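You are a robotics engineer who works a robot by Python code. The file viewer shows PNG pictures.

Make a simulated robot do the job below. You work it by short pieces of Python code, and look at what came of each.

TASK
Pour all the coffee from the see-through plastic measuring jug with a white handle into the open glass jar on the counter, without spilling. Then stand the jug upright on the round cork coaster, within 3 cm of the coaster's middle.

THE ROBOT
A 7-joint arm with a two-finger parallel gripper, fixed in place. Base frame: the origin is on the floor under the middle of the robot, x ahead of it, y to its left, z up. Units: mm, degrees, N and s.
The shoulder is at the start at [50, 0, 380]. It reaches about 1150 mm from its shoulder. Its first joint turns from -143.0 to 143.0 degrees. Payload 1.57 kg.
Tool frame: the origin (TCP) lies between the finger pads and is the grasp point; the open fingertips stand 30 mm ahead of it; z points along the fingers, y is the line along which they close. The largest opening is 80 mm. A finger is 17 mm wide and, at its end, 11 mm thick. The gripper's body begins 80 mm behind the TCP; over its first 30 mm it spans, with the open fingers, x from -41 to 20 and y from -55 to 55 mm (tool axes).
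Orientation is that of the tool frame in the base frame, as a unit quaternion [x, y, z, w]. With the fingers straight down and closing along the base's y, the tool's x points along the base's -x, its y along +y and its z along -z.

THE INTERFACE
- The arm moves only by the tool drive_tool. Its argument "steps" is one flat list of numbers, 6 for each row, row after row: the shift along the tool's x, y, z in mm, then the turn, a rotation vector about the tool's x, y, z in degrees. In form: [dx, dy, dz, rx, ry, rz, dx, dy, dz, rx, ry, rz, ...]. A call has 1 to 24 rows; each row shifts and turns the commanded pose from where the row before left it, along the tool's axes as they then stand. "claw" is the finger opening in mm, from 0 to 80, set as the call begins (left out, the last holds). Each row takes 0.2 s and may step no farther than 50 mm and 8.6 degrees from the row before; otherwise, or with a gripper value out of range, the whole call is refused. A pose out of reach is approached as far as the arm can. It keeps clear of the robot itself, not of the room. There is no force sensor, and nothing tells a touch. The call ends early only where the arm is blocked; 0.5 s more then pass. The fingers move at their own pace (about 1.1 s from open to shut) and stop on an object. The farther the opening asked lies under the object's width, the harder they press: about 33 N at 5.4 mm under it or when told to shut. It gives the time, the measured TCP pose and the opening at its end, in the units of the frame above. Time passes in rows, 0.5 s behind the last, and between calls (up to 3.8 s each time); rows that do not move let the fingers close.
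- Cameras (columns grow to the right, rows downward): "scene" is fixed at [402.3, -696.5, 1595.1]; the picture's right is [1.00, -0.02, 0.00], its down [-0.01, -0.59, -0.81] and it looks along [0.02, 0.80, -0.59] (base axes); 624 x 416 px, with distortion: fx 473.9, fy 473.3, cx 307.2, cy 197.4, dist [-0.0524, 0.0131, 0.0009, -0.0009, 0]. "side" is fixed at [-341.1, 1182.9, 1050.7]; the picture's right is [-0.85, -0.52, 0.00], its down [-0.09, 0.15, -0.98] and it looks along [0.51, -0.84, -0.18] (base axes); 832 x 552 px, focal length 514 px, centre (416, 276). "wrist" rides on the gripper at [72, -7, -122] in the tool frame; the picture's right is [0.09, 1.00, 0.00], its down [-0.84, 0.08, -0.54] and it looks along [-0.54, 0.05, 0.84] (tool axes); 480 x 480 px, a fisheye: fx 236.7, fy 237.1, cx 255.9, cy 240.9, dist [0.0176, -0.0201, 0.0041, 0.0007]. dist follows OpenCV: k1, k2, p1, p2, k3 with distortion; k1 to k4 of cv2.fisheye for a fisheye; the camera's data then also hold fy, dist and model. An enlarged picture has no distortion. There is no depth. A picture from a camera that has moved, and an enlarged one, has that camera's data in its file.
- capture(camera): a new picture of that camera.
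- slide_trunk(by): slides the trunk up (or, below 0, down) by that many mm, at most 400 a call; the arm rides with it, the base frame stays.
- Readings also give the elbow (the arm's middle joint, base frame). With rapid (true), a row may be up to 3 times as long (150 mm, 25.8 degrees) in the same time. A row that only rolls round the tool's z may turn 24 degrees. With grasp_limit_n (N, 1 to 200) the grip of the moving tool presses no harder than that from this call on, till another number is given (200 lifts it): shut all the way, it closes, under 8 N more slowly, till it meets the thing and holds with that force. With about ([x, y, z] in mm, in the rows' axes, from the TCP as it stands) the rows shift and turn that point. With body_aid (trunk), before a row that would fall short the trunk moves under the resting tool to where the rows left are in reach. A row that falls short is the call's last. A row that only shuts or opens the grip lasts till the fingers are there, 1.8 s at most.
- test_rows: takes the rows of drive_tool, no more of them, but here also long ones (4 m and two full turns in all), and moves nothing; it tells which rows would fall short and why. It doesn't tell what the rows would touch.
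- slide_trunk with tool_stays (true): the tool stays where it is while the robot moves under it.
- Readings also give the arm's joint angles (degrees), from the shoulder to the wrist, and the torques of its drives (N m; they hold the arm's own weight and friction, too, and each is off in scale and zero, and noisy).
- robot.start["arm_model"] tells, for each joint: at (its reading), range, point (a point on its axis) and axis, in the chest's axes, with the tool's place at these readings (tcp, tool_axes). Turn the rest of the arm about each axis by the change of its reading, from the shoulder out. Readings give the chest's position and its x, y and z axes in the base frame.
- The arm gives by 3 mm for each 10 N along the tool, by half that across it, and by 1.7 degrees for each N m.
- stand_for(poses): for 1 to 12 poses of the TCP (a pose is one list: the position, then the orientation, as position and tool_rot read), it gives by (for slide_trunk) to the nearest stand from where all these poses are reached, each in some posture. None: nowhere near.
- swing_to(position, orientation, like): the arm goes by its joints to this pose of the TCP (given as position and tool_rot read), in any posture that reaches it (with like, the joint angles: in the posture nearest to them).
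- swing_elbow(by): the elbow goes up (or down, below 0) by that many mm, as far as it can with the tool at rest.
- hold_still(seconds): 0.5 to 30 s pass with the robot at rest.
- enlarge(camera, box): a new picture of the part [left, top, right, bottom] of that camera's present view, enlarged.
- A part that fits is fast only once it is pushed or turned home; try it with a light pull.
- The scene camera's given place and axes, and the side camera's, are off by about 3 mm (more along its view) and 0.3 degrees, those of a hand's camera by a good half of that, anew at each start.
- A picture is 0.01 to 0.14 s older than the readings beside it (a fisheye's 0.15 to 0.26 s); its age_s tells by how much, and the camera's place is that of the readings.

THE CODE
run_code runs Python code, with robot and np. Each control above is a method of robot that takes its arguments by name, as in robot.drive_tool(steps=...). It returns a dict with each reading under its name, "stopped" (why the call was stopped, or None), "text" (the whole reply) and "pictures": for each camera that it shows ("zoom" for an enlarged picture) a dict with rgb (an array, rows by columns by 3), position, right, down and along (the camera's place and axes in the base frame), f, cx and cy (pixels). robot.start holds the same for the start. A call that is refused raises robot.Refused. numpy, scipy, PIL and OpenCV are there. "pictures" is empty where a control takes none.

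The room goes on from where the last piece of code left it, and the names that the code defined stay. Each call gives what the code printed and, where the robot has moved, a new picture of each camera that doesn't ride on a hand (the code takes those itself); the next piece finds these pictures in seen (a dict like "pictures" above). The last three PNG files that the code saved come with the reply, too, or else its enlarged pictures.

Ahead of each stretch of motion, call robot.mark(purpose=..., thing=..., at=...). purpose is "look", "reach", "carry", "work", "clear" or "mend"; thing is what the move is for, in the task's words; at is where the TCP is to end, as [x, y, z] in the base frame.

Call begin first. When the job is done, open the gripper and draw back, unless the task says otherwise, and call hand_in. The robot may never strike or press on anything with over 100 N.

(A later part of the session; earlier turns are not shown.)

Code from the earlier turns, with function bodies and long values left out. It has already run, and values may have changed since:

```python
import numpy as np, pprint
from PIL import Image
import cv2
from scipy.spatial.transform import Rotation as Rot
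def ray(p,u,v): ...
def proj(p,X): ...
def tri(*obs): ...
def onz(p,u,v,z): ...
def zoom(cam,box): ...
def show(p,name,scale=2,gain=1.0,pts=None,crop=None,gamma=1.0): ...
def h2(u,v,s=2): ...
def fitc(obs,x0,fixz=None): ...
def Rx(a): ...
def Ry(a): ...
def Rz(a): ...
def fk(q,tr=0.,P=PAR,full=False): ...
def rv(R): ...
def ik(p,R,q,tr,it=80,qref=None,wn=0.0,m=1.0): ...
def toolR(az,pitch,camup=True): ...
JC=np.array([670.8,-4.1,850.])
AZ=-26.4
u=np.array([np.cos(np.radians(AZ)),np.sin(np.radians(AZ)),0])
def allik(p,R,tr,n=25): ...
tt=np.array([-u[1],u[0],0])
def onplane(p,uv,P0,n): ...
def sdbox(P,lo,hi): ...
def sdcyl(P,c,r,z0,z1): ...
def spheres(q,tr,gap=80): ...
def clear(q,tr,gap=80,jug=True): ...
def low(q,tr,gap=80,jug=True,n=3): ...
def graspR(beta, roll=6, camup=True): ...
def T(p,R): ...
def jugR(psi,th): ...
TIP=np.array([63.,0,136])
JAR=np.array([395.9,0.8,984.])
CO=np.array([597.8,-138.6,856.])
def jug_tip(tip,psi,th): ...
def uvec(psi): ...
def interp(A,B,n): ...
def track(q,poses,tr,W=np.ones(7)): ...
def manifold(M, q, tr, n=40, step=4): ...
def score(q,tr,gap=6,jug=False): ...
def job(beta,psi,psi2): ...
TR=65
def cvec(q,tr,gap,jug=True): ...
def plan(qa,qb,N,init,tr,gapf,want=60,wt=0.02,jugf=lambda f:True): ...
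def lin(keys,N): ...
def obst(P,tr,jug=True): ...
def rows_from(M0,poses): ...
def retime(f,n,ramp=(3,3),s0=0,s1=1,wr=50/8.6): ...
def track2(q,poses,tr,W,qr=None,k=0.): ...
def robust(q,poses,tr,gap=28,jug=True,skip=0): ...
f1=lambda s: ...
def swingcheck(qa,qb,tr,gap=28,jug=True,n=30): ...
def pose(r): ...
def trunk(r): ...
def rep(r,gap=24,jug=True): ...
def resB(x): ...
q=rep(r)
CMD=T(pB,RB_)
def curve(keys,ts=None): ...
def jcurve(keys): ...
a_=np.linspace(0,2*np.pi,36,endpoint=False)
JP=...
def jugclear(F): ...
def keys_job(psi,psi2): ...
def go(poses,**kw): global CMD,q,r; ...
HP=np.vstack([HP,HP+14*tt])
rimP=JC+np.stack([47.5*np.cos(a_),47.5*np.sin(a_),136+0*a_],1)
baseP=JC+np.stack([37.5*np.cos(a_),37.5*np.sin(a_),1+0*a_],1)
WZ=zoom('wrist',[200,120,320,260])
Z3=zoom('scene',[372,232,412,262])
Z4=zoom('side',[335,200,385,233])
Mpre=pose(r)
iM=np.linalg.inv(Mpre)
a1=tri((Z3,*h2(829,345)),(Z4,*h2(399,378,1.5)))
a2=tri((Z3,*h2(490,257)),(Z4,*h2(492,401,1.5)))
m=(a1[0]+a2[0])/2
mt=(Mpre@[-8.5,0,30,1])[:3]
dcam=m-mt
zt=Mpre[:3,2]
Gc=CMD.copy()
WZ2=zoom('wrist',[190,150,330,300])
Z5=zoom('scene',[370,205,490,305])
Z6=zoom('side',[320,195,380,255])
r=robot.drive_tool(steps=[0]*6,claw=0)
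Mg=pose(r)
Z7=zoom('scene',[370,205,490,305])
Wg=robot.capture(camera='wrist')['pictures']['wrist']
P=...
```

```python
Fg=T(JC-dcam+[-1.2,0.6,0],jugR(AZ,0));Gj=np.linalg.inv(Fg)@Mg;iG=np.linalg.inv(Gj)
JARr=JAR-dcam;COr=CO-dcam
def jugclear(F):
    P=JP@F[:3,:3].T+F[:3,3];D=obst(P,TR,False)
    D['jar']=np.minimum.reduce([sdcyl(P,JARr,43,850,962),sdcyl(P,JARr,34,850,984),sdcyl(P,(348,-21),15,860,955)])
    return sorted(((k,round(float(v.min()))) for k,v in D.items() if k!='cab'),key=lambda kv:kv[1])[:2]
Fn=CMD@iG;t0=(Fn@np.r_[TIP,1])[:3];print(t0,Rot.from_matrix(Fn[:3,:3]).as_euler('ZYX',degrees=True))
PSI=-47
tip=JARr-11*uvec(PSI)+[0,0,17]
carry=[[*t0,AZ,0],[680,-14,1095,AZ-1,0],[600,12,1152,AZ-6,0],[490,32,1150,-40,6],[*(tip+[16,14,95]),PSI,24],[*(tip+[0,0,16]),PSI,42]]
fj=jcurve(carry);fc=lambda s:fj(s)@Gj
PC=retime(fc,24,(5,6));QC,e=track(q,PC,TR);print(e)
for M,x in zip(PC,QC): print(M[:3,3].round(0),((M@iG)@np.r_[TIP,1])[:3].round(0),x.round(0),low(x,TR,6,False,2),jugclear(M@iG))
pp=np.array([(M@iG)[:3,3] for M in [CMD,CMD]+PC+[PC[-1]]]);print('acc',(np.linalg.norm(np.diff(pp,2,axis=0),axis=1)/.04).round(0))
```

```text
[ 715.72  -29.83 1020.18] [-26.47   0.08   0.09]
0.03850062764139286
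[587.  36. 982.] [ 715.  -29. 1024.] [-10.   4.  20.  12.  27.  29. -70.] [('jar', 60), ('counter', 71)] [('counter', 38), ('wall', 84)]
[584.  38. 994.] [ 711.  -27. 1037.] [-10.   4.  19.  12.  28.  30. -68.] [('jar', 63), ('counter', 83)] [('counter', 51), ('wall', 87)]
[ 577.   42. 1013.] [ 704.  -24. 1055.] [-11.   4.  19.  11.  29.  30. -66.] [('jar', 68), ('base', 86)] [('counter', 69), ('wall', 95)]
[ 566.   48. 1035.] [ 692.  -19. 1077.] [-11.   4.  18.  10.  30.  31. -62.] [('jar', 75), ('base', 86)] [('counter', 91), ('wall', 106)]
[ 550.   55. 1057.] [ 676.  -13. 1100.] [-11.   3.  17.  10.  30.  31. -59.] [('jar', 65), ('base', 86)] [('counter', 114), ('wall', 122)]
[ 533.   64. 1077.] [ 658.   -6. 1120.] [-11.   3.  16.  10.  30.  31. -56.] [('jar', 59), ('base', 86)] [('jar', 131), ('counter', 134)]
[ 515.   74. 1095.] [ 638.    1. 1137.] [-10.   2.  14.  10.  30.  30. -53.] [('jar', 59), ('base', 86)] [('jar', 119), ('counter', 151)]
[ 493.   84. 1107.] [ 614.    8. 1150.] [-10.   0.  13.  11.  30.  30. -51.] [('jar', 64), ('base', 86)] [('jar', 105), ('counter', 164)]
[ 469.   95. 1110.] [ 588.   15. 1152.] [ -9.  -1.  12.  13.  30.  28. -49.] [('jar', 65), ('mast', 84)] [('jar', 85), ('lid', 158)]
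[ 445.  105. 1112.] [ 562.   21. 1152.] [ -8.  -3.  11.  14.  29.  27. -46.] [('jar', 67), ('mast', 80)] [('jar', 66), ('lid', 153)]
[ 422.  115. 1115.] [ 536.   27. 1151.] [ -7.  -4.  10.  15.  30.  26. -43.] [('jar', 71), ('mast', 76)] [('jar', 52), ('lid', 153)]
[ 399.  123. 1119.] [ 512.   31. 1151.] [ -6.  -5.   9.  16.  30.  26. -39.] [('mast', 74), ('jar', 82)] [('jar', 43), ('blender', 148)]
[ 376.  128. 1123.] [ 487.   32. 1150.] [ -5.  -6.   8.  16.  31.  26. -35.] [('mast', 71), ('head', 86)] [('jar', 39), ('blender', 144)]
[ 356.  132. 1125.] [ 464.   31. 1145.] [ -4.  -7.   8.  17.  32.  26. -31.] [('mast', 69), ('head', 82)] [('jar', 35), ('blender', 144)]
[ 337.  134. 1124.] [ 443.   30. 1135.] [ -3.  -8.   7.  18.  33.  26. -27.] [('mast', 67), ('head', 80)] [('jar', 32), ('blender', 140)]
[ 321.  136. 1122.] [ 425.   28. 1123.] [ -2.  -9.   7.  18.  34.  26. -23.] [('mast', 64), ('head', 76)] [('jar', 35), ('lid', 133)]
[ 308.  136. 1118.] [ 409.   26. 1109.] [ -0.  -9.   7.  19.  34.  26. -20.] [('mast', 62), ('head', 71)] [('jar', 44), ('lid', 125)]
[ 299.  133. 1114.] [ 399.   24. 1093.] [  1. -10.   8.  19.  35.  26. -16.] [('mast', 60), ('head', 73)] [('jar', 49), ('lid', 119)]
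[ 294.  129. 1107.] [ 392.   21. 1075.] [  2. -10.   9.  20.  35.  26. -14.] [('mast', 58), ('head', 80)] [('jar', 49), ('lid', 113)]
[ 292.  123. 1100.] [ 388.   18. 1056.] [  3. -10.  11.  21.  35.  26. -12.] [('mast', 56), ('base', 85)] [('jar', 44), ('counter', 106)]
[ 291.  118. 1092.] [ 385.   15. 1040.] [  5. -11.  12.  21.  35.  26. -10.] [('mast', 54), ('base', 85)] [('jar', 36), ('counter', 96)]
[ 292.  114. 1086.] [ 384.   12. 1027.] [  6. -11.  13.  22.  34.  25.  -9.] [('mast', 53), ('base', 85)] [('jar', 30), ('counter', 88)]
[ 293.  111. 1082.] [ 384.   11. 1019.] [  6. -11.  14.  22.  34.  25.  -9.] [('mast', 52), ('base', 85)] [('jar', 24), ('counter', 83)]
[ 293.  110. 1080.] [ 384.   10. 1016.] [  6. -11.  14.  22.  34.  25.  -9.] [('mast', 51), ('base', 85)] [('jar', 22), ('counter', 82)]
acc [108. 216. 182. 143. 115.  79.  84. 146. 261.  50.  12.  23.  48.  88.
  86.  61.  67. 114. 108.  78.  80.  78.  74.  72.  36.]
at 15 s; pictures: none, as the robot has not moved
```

```python
robot.mark(purpose='carry',thing='measuring jug',at=PC[-1][:3,3].round(0).tolist())
go(PC)
rimJ=np.stack([47.5*np.cos(a_),47.5*np.sin(a_),136+0*a_],1);baseJ=np.stack([37.5*np.cos(a_),37.5*np.sin(a_),1+0*a_],1)
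jarP=JAR+np.stack([32*np.cos(a_),32*np.sin(a_),0*a_],1)
def look():
    global ZA,ZB,WW
    F=pose(r)@iG;Pj=np.vstack([rimJ,baseJ,[TIP]])@F[:3,:3].T+F[:3,3]
    print('tip',Pj[-1],'rel. jar',Pj[-1]-JARr,Rot.from_matrix(F[:3,:3]).as_euler('ZYX',degrees=True))
    ZA=zoom('scene',[215,160,345,305]);show(ZA,'a.png',2,2.0,pts=np.vstack([Pj+dcam,jarP]))
    ZB=zoom('side',[375,160,485,265]);show(ZB,'b.png',1.5,1.5,pts=np.vstack([Pj+dcam,jarP]))
    WW=robot.capture(camera='wrist')['pictures']['wrist'];show(WW,'c.png',2,1.6,pts=np.vstack([Pj,jarP-dcam]))
look()
```

```text
rows 24 max 28.0 4.6
t 21.0 stopped None p [294.1, 110.4, 1079.8] gap 3.9 q [  6.5 -10.7  13.8  22.   34.2  25.4  -9. ] tr 65.4 tau [-0.3, -2.83, -1.22, -8.96, 1.95, -2.17, -0.02]
[('mast', 52), ('base', 85), ('head', 109), ('jar', 110)]
off [ 0.96  0.33 -0.53] [-0.09 -0.14  0.23]
tip [ 385.29   10.89 1016.17] rel. jar [-5.98  8.64 32.85] [-46.73  41.84   0.05]
at 21 s; pictures: scene, side, a.png, b.png, c.png
```

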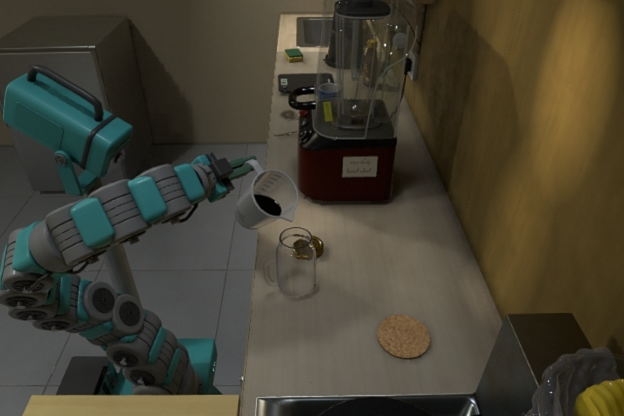

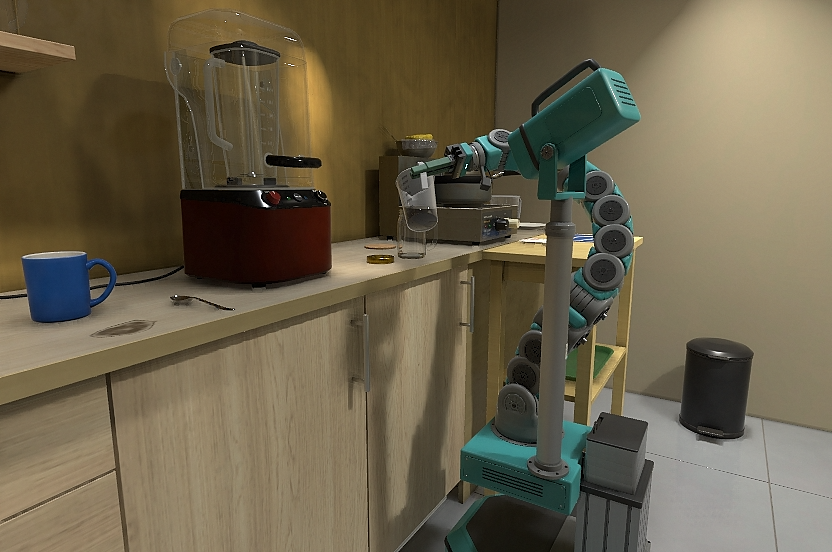

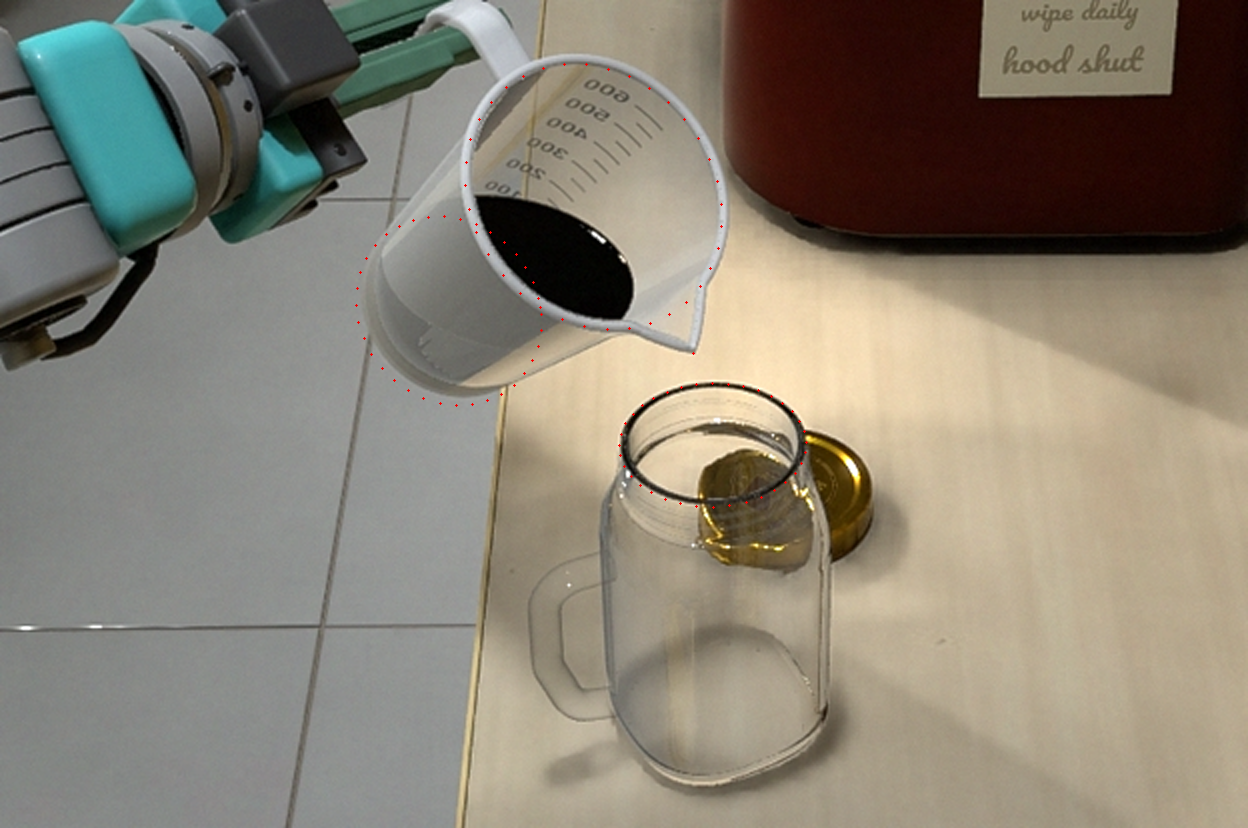

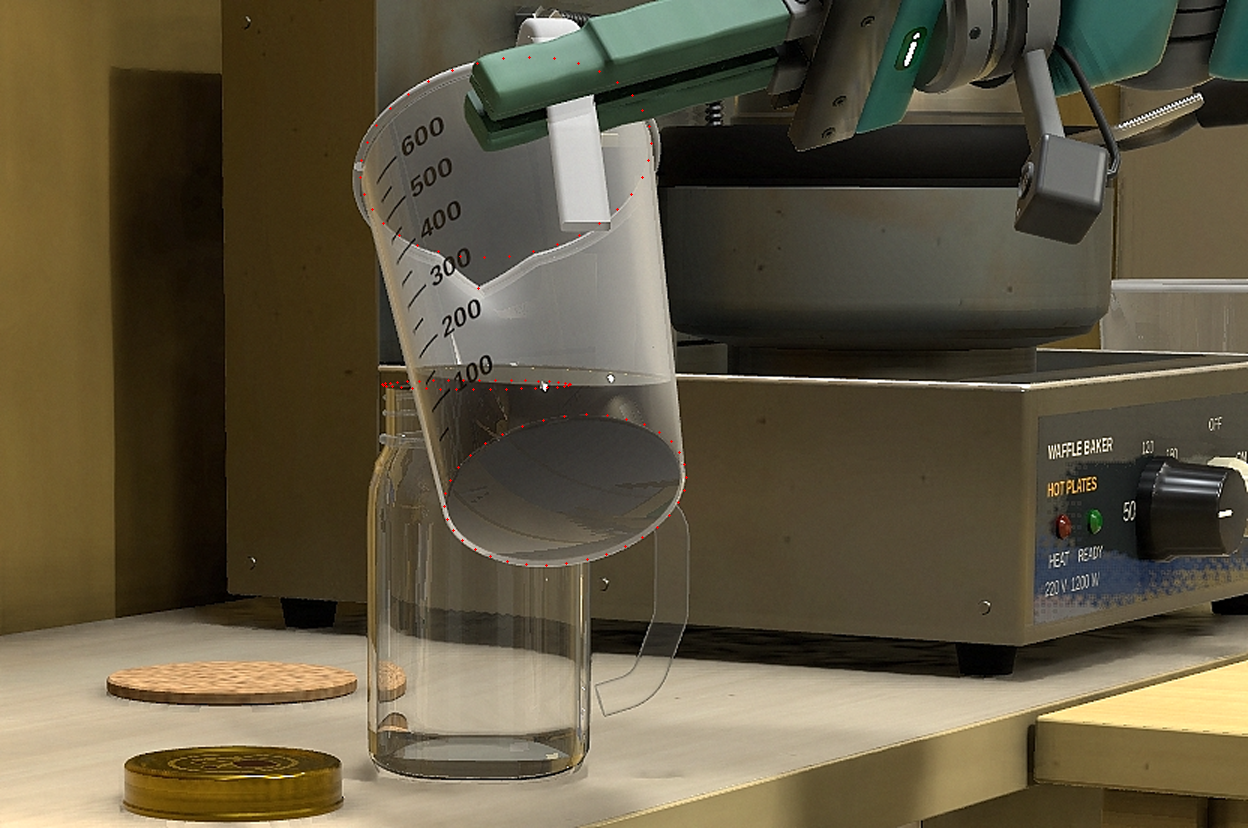

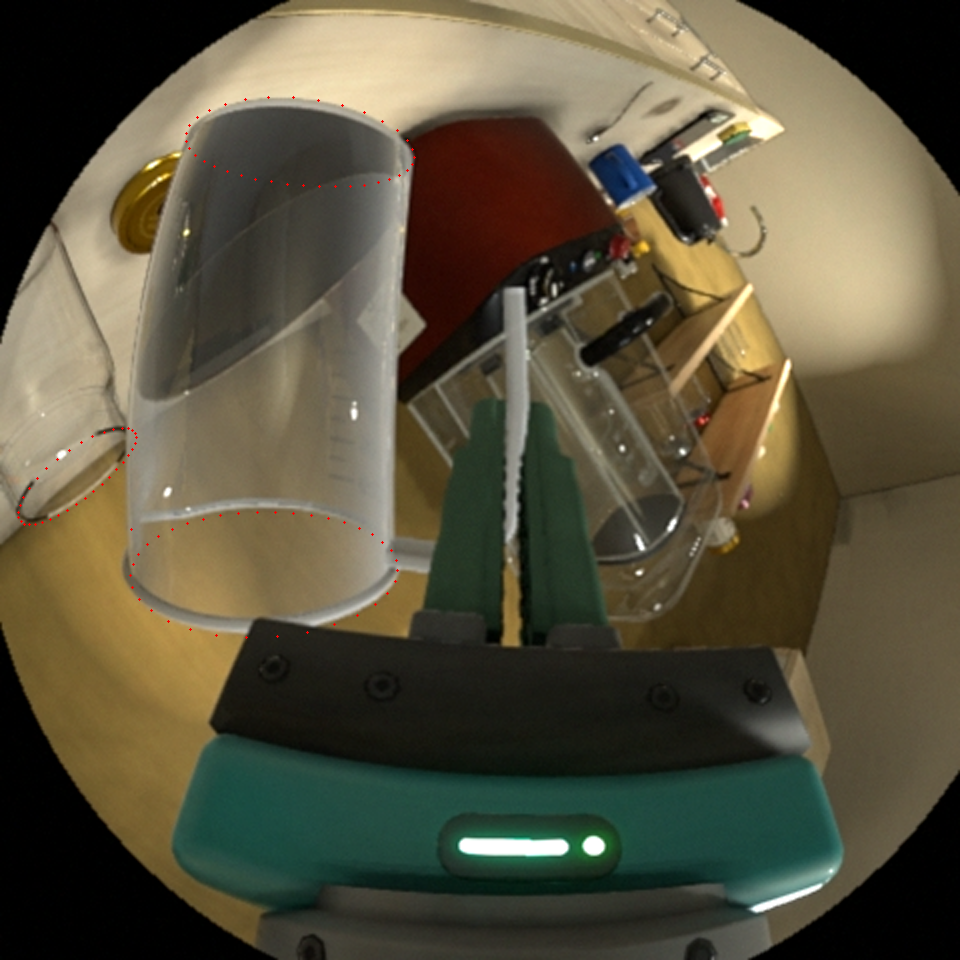

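```python
print('tip seen',tri((ZA,*h2(693,350)),(ZB,*h2(479,290,1.5)))[0]-JAR)
def pourpose(th):
    h=np.interp(th,[42,48,54,70,108],[33,22,15,12,12]);b=np.interp(th,[42,54,72,90],[11,12.5,12.5,8])
    return jug_tip(JARr+[-0.7,-0.3,0]-b*uvec(PSI)+[0,0,h],PSI,th)@Gj
ths=42+np.cumsum([0.8,2,2.6,2.6,2,1.4]+[0.85]*17+[0.6])
P1=[pourpose(t) for t in ths];Q,e=track(q,P1,TR)
print(ths,e,min(jugclear(M@iG)[0][1] for M in P1),min(low(x,TR,6,False,1)[0][1] for x in Q))
robot.mark(purpose='work',thing='pour the coffee from the measuring jug into the glass jar',at=P1[-1][:3,3].round(0).tolist())
go(P1)
look()
```

```text
tip seen [-6.6  9.9 32.5]
[42.8  44.8  47.4  50.   52.   53.4  54.25 55.1  55.95 56.8  57.65 58.5
 59.35 60.2  61.05 61.9  62.75 63.6  64.45 65.3  66.15 67.   67.85 68.45] 0.033350435972329034 10 50
rows 24 max 4.0 2.6
t 26.3 stopped None p [321.2, 79.1, 1113.7] gap 3.6 q [ 9.3 -8.  16.  20.1 40.9 27.2 10.6] tr 65.4 tau [0.09, -4.22, -2.16, -6.5, 2.15, -1.72, 0.05]
[('mast', 55), ('base', 85), ('jar', 102), ('cart', 121)]
off [ 0.72 -0.6   0.75] [-0.21 -0.2   0.16]
tip [383.37  10.24 996.82] rel. jar [-7.9   8.   13.51] [-46.82  68.16   0.02]
at 29 s; pictures: scene, side, a.png, b.png, c.png
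```

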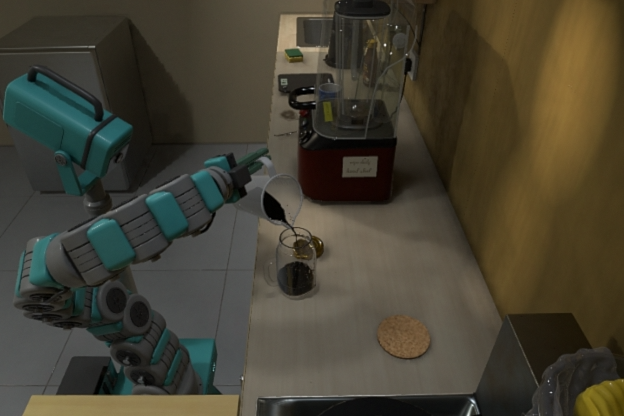

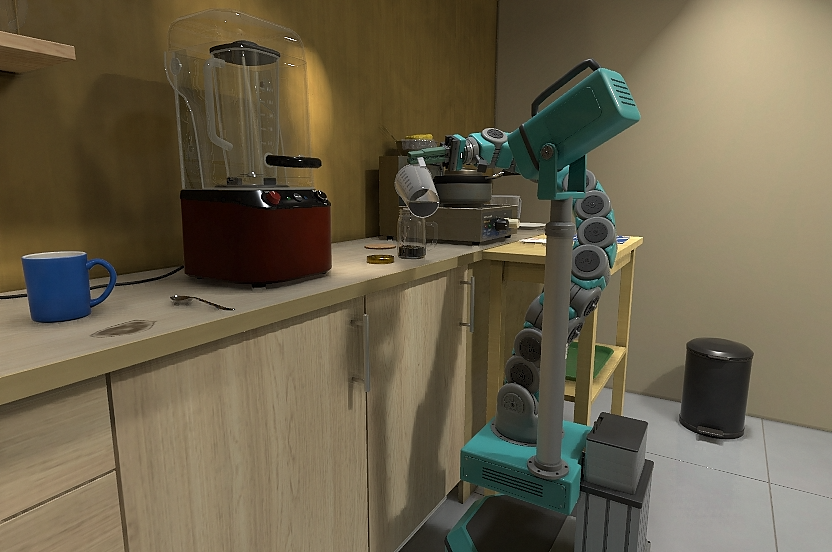

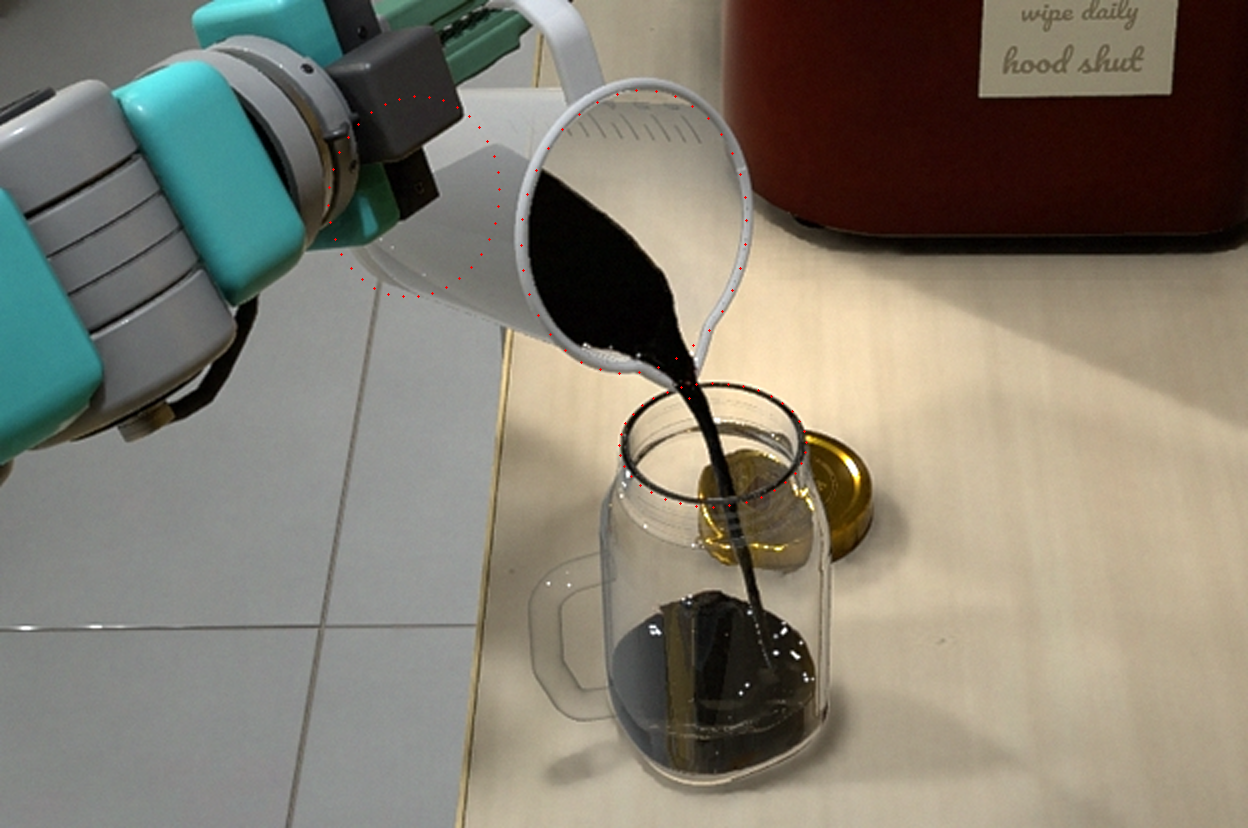

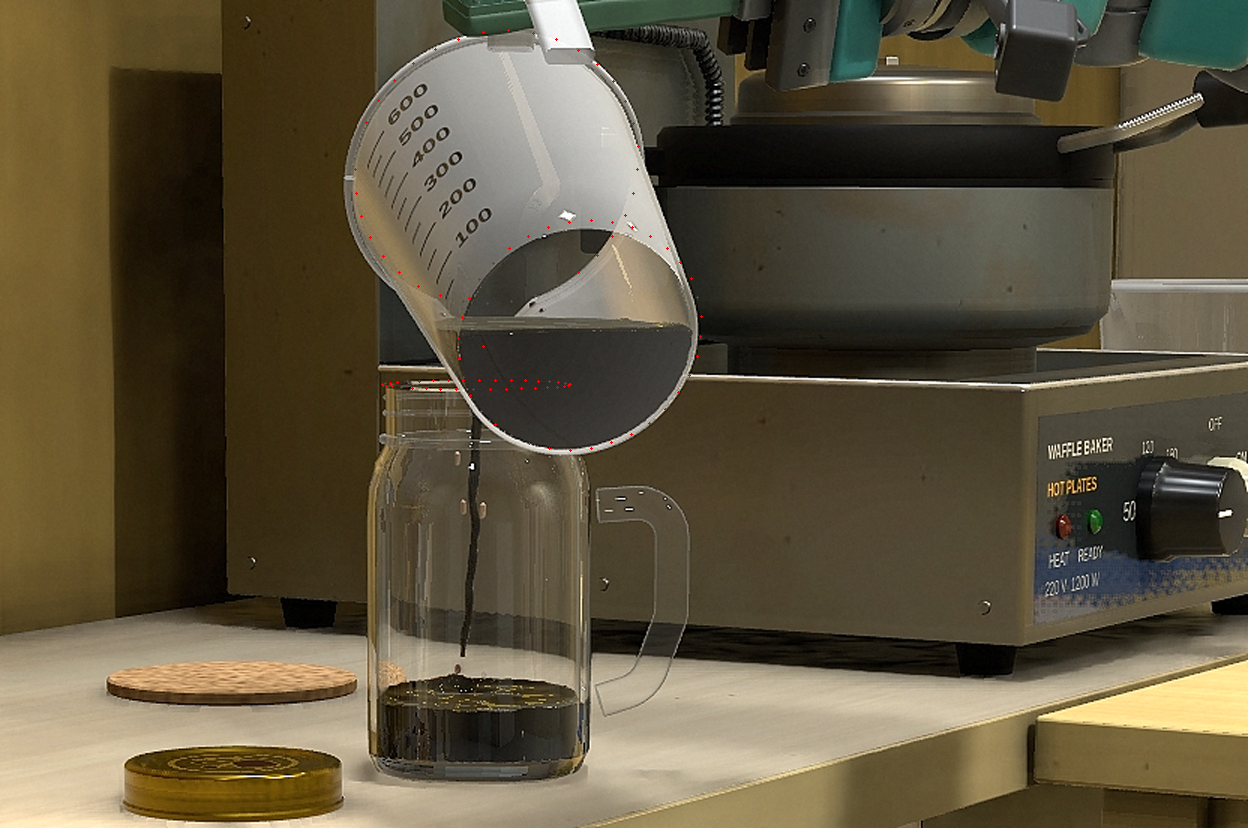

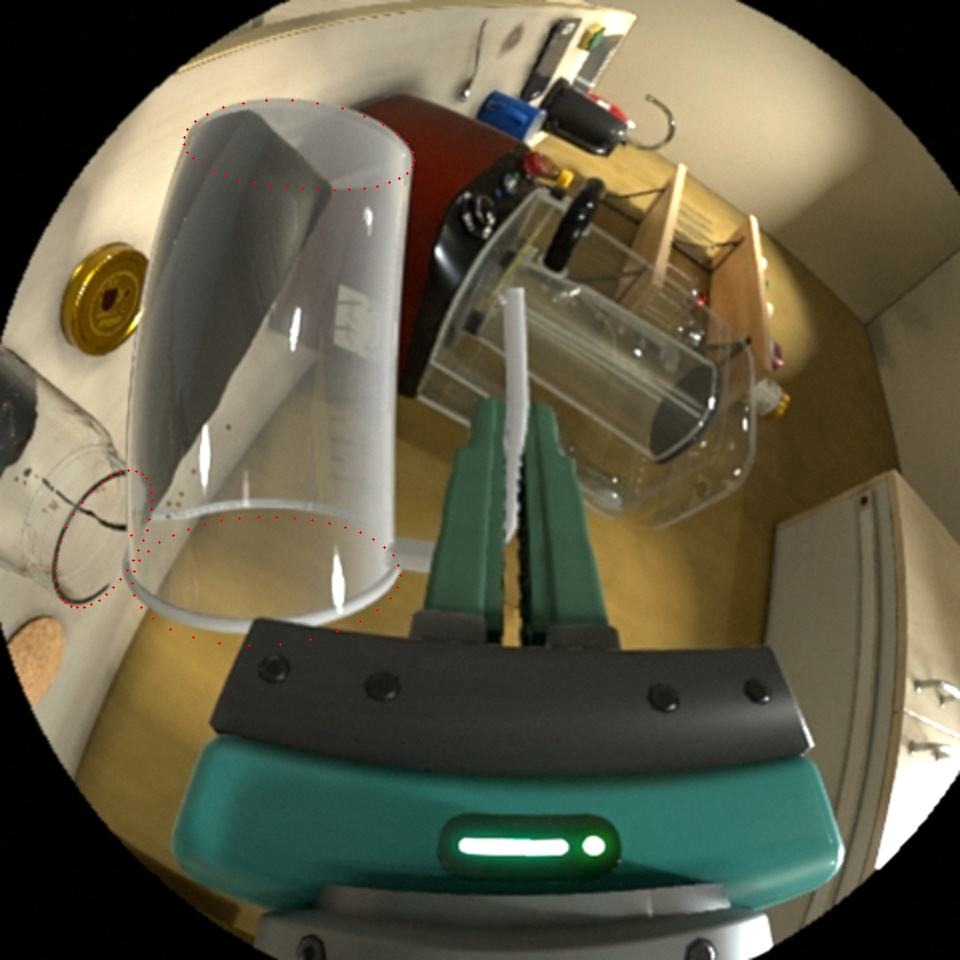

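```python
ths=68.45+np.cumsum([0.6,0.9]+[1.0]*10+[1.2,1.5,1.8,2.2,2.6,3,3,3,3,2.6,1.8,0.7])
P2=[pourpose(t) for t in ths];Q,e=track(q,P2,TR)
print(ths[-1],e,min(jugclear(M@iG)[0][1] for M in P2),min(low(x,TR,6,False,1)[0][1] for x in Q),Q[-1])
robot.mark(purpose='work',thing='pour the coffee from the measuring jug into the glass jar',at=P2[-1][:3,3].round(0).tolist())
go(P2)
r=robot.hold_still(seconds=1.5)
look()
show(zoom('scene',[262,165,332,255]),'a.png',2,2.0)
```

```text
106.35 0.04796952076298695 9 54 [12.23 -4.13 18.96 18.11 49.67 27.8  38.54]
rows 24 max 8.0 3.0
t 35.6 stopped None p [387.0, 8.2, 1143.9] gap 3.4 q [13.2 -4.  18.8 18.2 50.8 28.  37.8] tr 67.0 tau [-0.44, -5.63, -3.7, -4.92, 2.0, -0.66, 0.01]
[('mast', 67), ('base', 86), ('jar', 100), ('cart', 106)]
off [ 1.03 -1.27 -0.62] [ 0.06 -0.22  0.03]
tip [386.71   6.68 994.69] rel. jar [-4.56  4.43 11.37] [132.36  73.75 179.3 ]
at 37 s; pictures: scene, side, b.png, c.png, a.png
```

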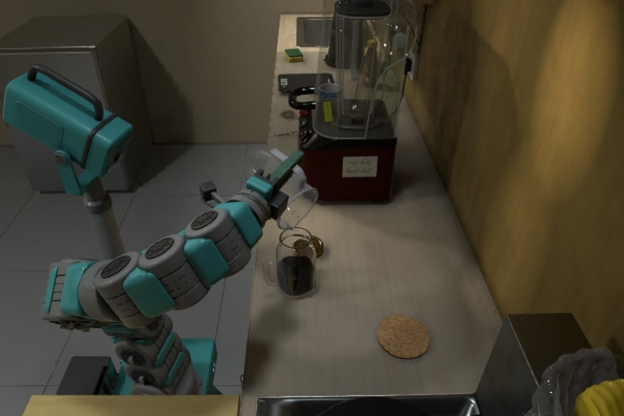

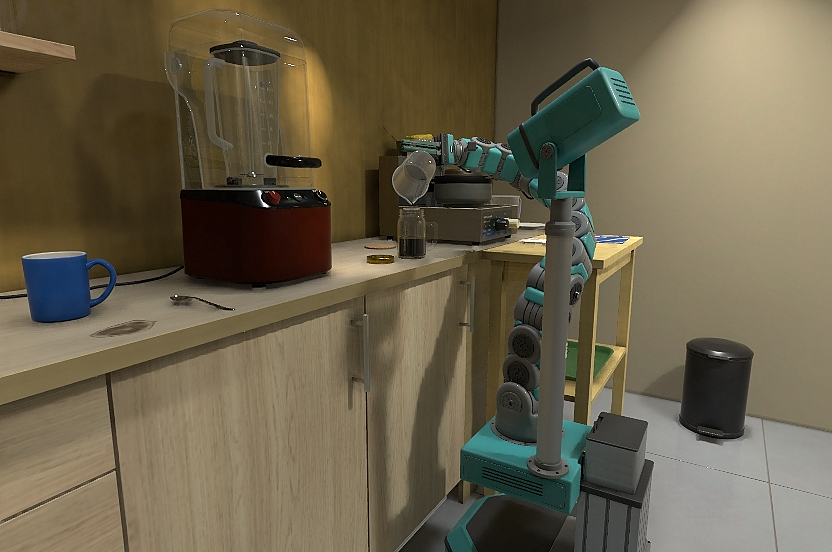

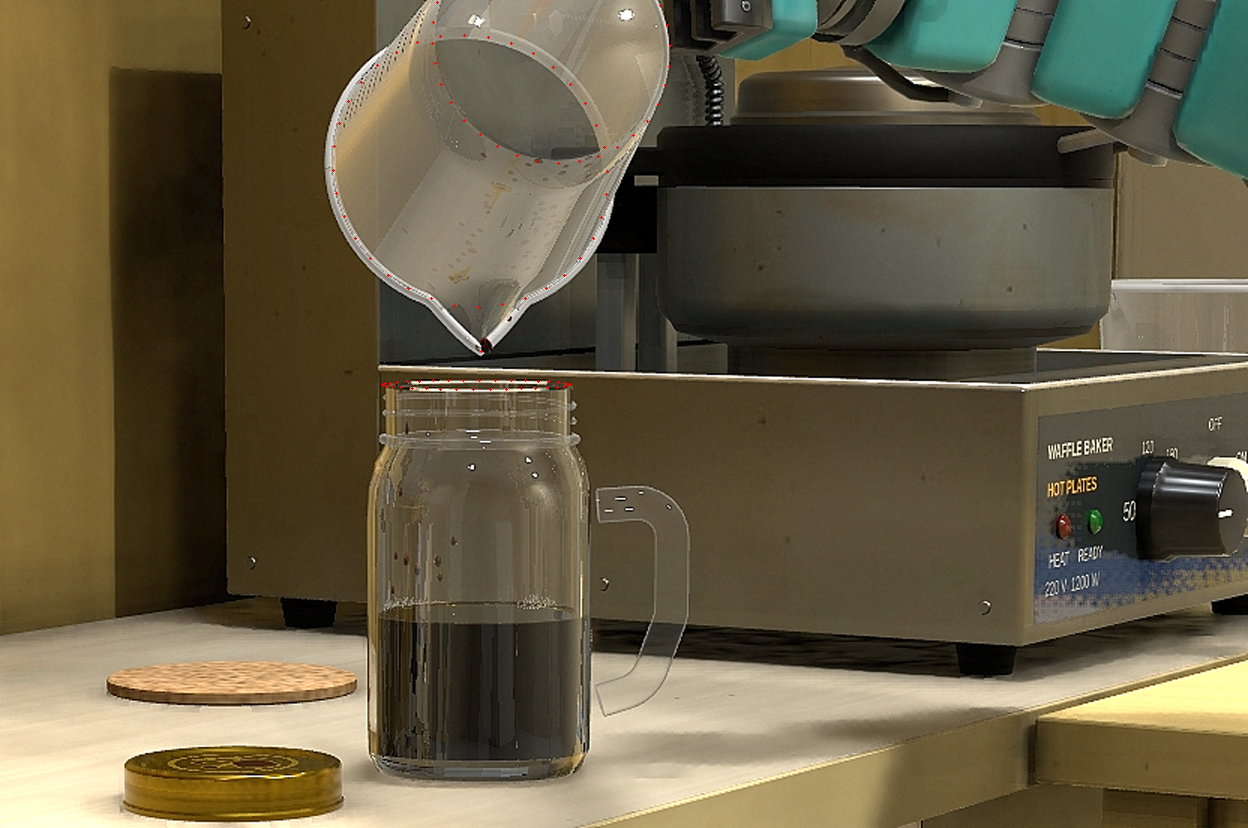

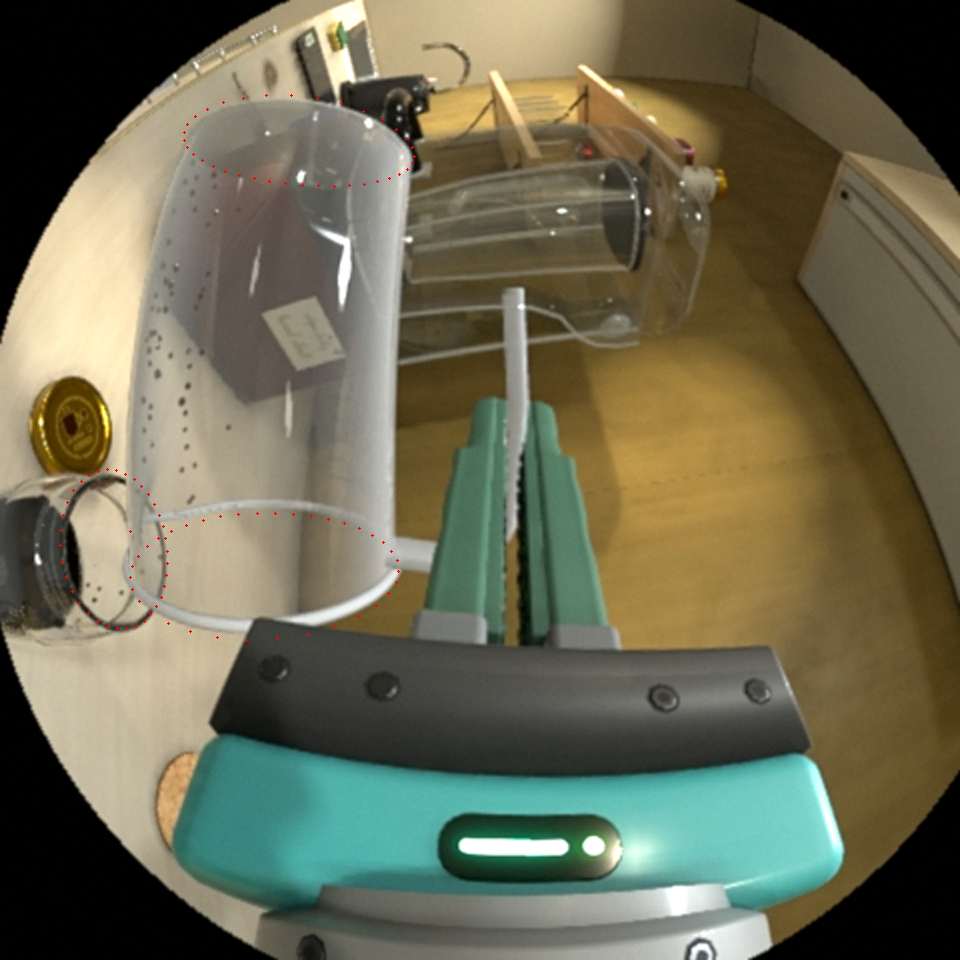

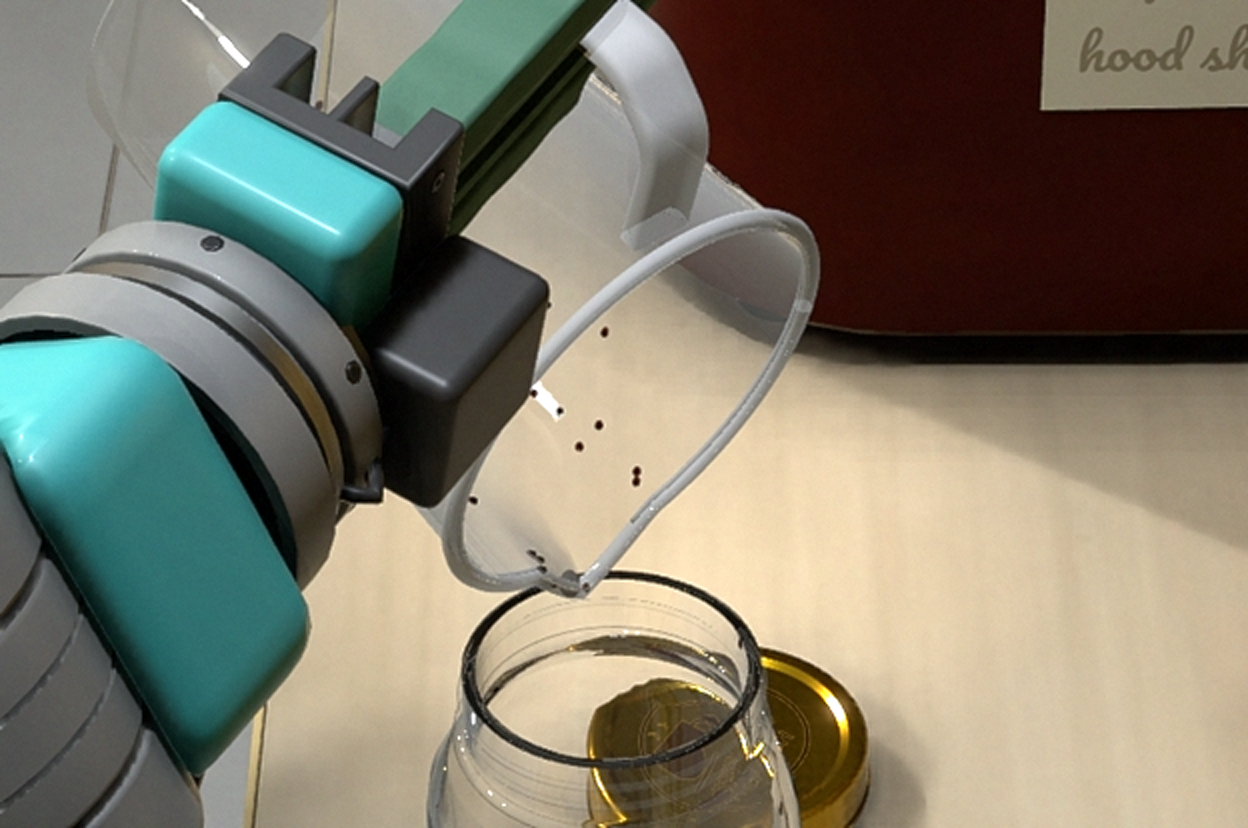

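```python
ZC=zoom('side',[358,232,402,256]);show(ZC,'a.png',1.5,1.5);print(ZC['f'],np.linalg.norm(CO-ZC['position']))
Fn=CMD@iG;t0=(Fn@np.r_[TIP,1])[:3]
def back_keys(psi2,hov=5):
    tc=np.r_[COr[:2],Fg[2,3]+5]+63*uvec(psi2)+[0,0,136]
    return [[*t0,PSI,106.35],[*(t0+[0,0,14]),PSI,82],[*(t0+[35,-8,70]),PSI,55],[520,-55,1130,(PSI+psi2)/2,24],[*(tc+[-22,22,105]),psi2,3],[*(tc+[-2,2,35]),psi2,0],[*(tc+[0,0,hov]),psi2,0]]
for psi2 in (-45,-50,-55):
    fj=jcurve(back_keys(psi2));PD=retime(lambda s:fj(s)@Gj,24,(3,6));Q,e=track(q,PD,TR);R_=rows_from(CMD,PD)
    print(psi2,e,np.linalg.norm(R_[:,:3],axis=1).max(),np.linalg.norm(R_[:,3:],axis=1).max(),sorted((low(y,TR,6,False,1)[0][::-1]+(i,) for i,y in enumerate(Q)))[:4],sorted((jugclear(M@iG)[0][::-1]+(i,) for i,M in enumerate(PD)))[:6])
    print('  end',Q[-1].round(0),low(Q[-1],TR,24,False,4))
    E=PD[-1].copy();E[:3,3]-=62*E[:3,2];E2=E.copy();E2[:3,3]+=[-25,-10,70]
    Q2,e=track(Q[-1],interp(PD[-1],E,4)+interp(E,E2,4),TR);print('  retreat',[low(y,TR,24,False,2) for y in Q2[[1,3,5,7]]])
```

```text
8227.1 1632.728866039919
-45 0.03482367084336931 35.85264198874606 6.891328042613474 [(42, 'counter', 23), (45, 'waffle', 22), (54, 'waffle', 21), (58, 'waffle', 20)] [(9, 'counter', 23), (10, 'jar', 0), (11, 'jar', 1), (14, 'jar', 2), (15, 'counter', 22), (19, 'jar', 3)]
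  end [  9.  -1.  22.  18.  20.  24. -70.] [('counter', 42), ('cab', 42), ('waffle', 42), ('jar', 58)]
  retreat [[('waffle', 34), ('counter', 52)], [('waffle', 30), ('counter', 61)], [('waffle', 30), ('cart', 78)], [('waffle', 31), ('cart', 85)]]
-50 0.03493279836522356 35.89977852888328 6.903615488721482 [(42, 'counter', 23), (47, 'counter', 22), (52, 'jar', 21), (60, 'jar', 20)] [(9, 'counter', 23), (10, 'jar', 0), (11, 'jar', 1), (14, 'jar', 2), (15, 'counter', 22), (19, 'jar', 3)]
  end [  9.  -2.  21.  20.  19.  21. -68.] [('counter', 42), ('cab', 42), ('jar', 48), ('waffle', 59)]
  retreat [[('waffle', 51), ('counter', 52)], [('waffle', 50), ('counter', 61)], [('waffle', 54), ('mast', 77)], [('waffle', 55), ('mast', 80)]]
-55 0.039785322069191054 36.030064991192624 6.93943277102932 [(40, 'jar', 23), (41, 'jar', 22), (44, 'jar', 21), (53, 'jar', 20)] [(9, 'counter', 23), (10, 'jar', 0), (11, 'jar', 1), (14, 'jar', 2), (15, 'counter', 22), (19, 'jar', 3)]
  end [ 10.  -2.  20.  21.  19.  18. -65.] [('jar', 40), ('counter', 42), ('cab', 42), ('mast', 76)]
  retreat [[('jar', 46), ('counter', 52)], [('jar', 59), ('counter', 61)], [('mast', 71), ('jar', 73)], [('mast', 74), ('waffle', 79)]]
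at 37 s; pictures: a.png
```

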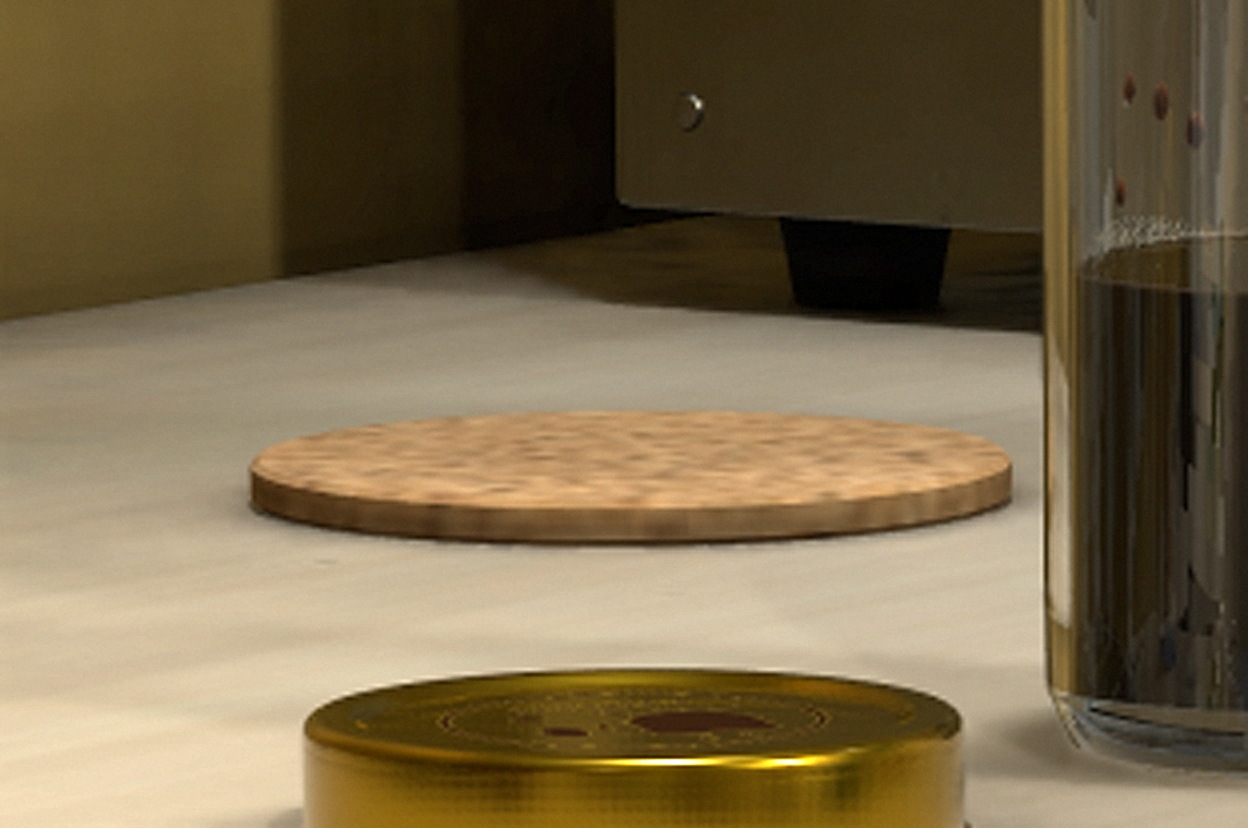

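```python
PSI2=-50
fj=jcurve(back_keys(PSI2,5));PD=retime(lambda s:fj(s)@Gj,24,(3,6))
cl=[dict(jugclear(M@iG)).get('jar',99) for M in PD];print(cl)
if min(cl[4:])>=20:
    robot.mark(purpose='carry',thing='measuring jug',at=PD[-1][:3,3].round(0).tolist())
    go(PD)
    F=pose(r)@iG;print(F[:3,3],COr,Rot.from_matrix(F[:3,:3]).as_euler('ZYX',degrees=True))
    Pj=np.vstack([rimJ,baseJ,[TIP]])@F[:3,:3].T+F[:3,3]
    ZA=zoom('scene',[350,250,470,370]);show(ZA,'a.png',2,2.0,pts=Pj+dcam)
    ZB=zoom('side',[350,198,420,256]);show(ZB,'b.png',1.5,1.5,pts=Pj+dcam)
    WW=robot.capture(camera='wrist')['pictures']['wrist'];show(WW,'c.png',2,1.6)
```

```text
[10, 11, 14, 19, 24, 34, 49, 58, 56, 49, 37, 35, 37, 40, 42, 50, 73, 94, 110, 118, 122, 125, 126, 127]
rows 24 max 35.9 6.9
t 43.1 stopped None p [542.7, -72.1, 953.4] gap 3.4 q [  9.1  -1.6  20.7  19.8  19.4  21.  -67.5] tr 65.1 tau [-0.2, -8.52, -5.04, -5.29, 1.56, -0.79, -0.02]
[('counter', 43), ('cab', 43), ('jar', 47), ('waffle', 61)]
off [-0.4   2.63  0.7 ] [0.09 0.02 0.13]
[ 592.87 -134.25  859.89] [ 593.17 -137.15  855.32] [-49.87   0.09   0.04]
at 43 s; pictures: scene, side, a.png, b.png, c.png
```

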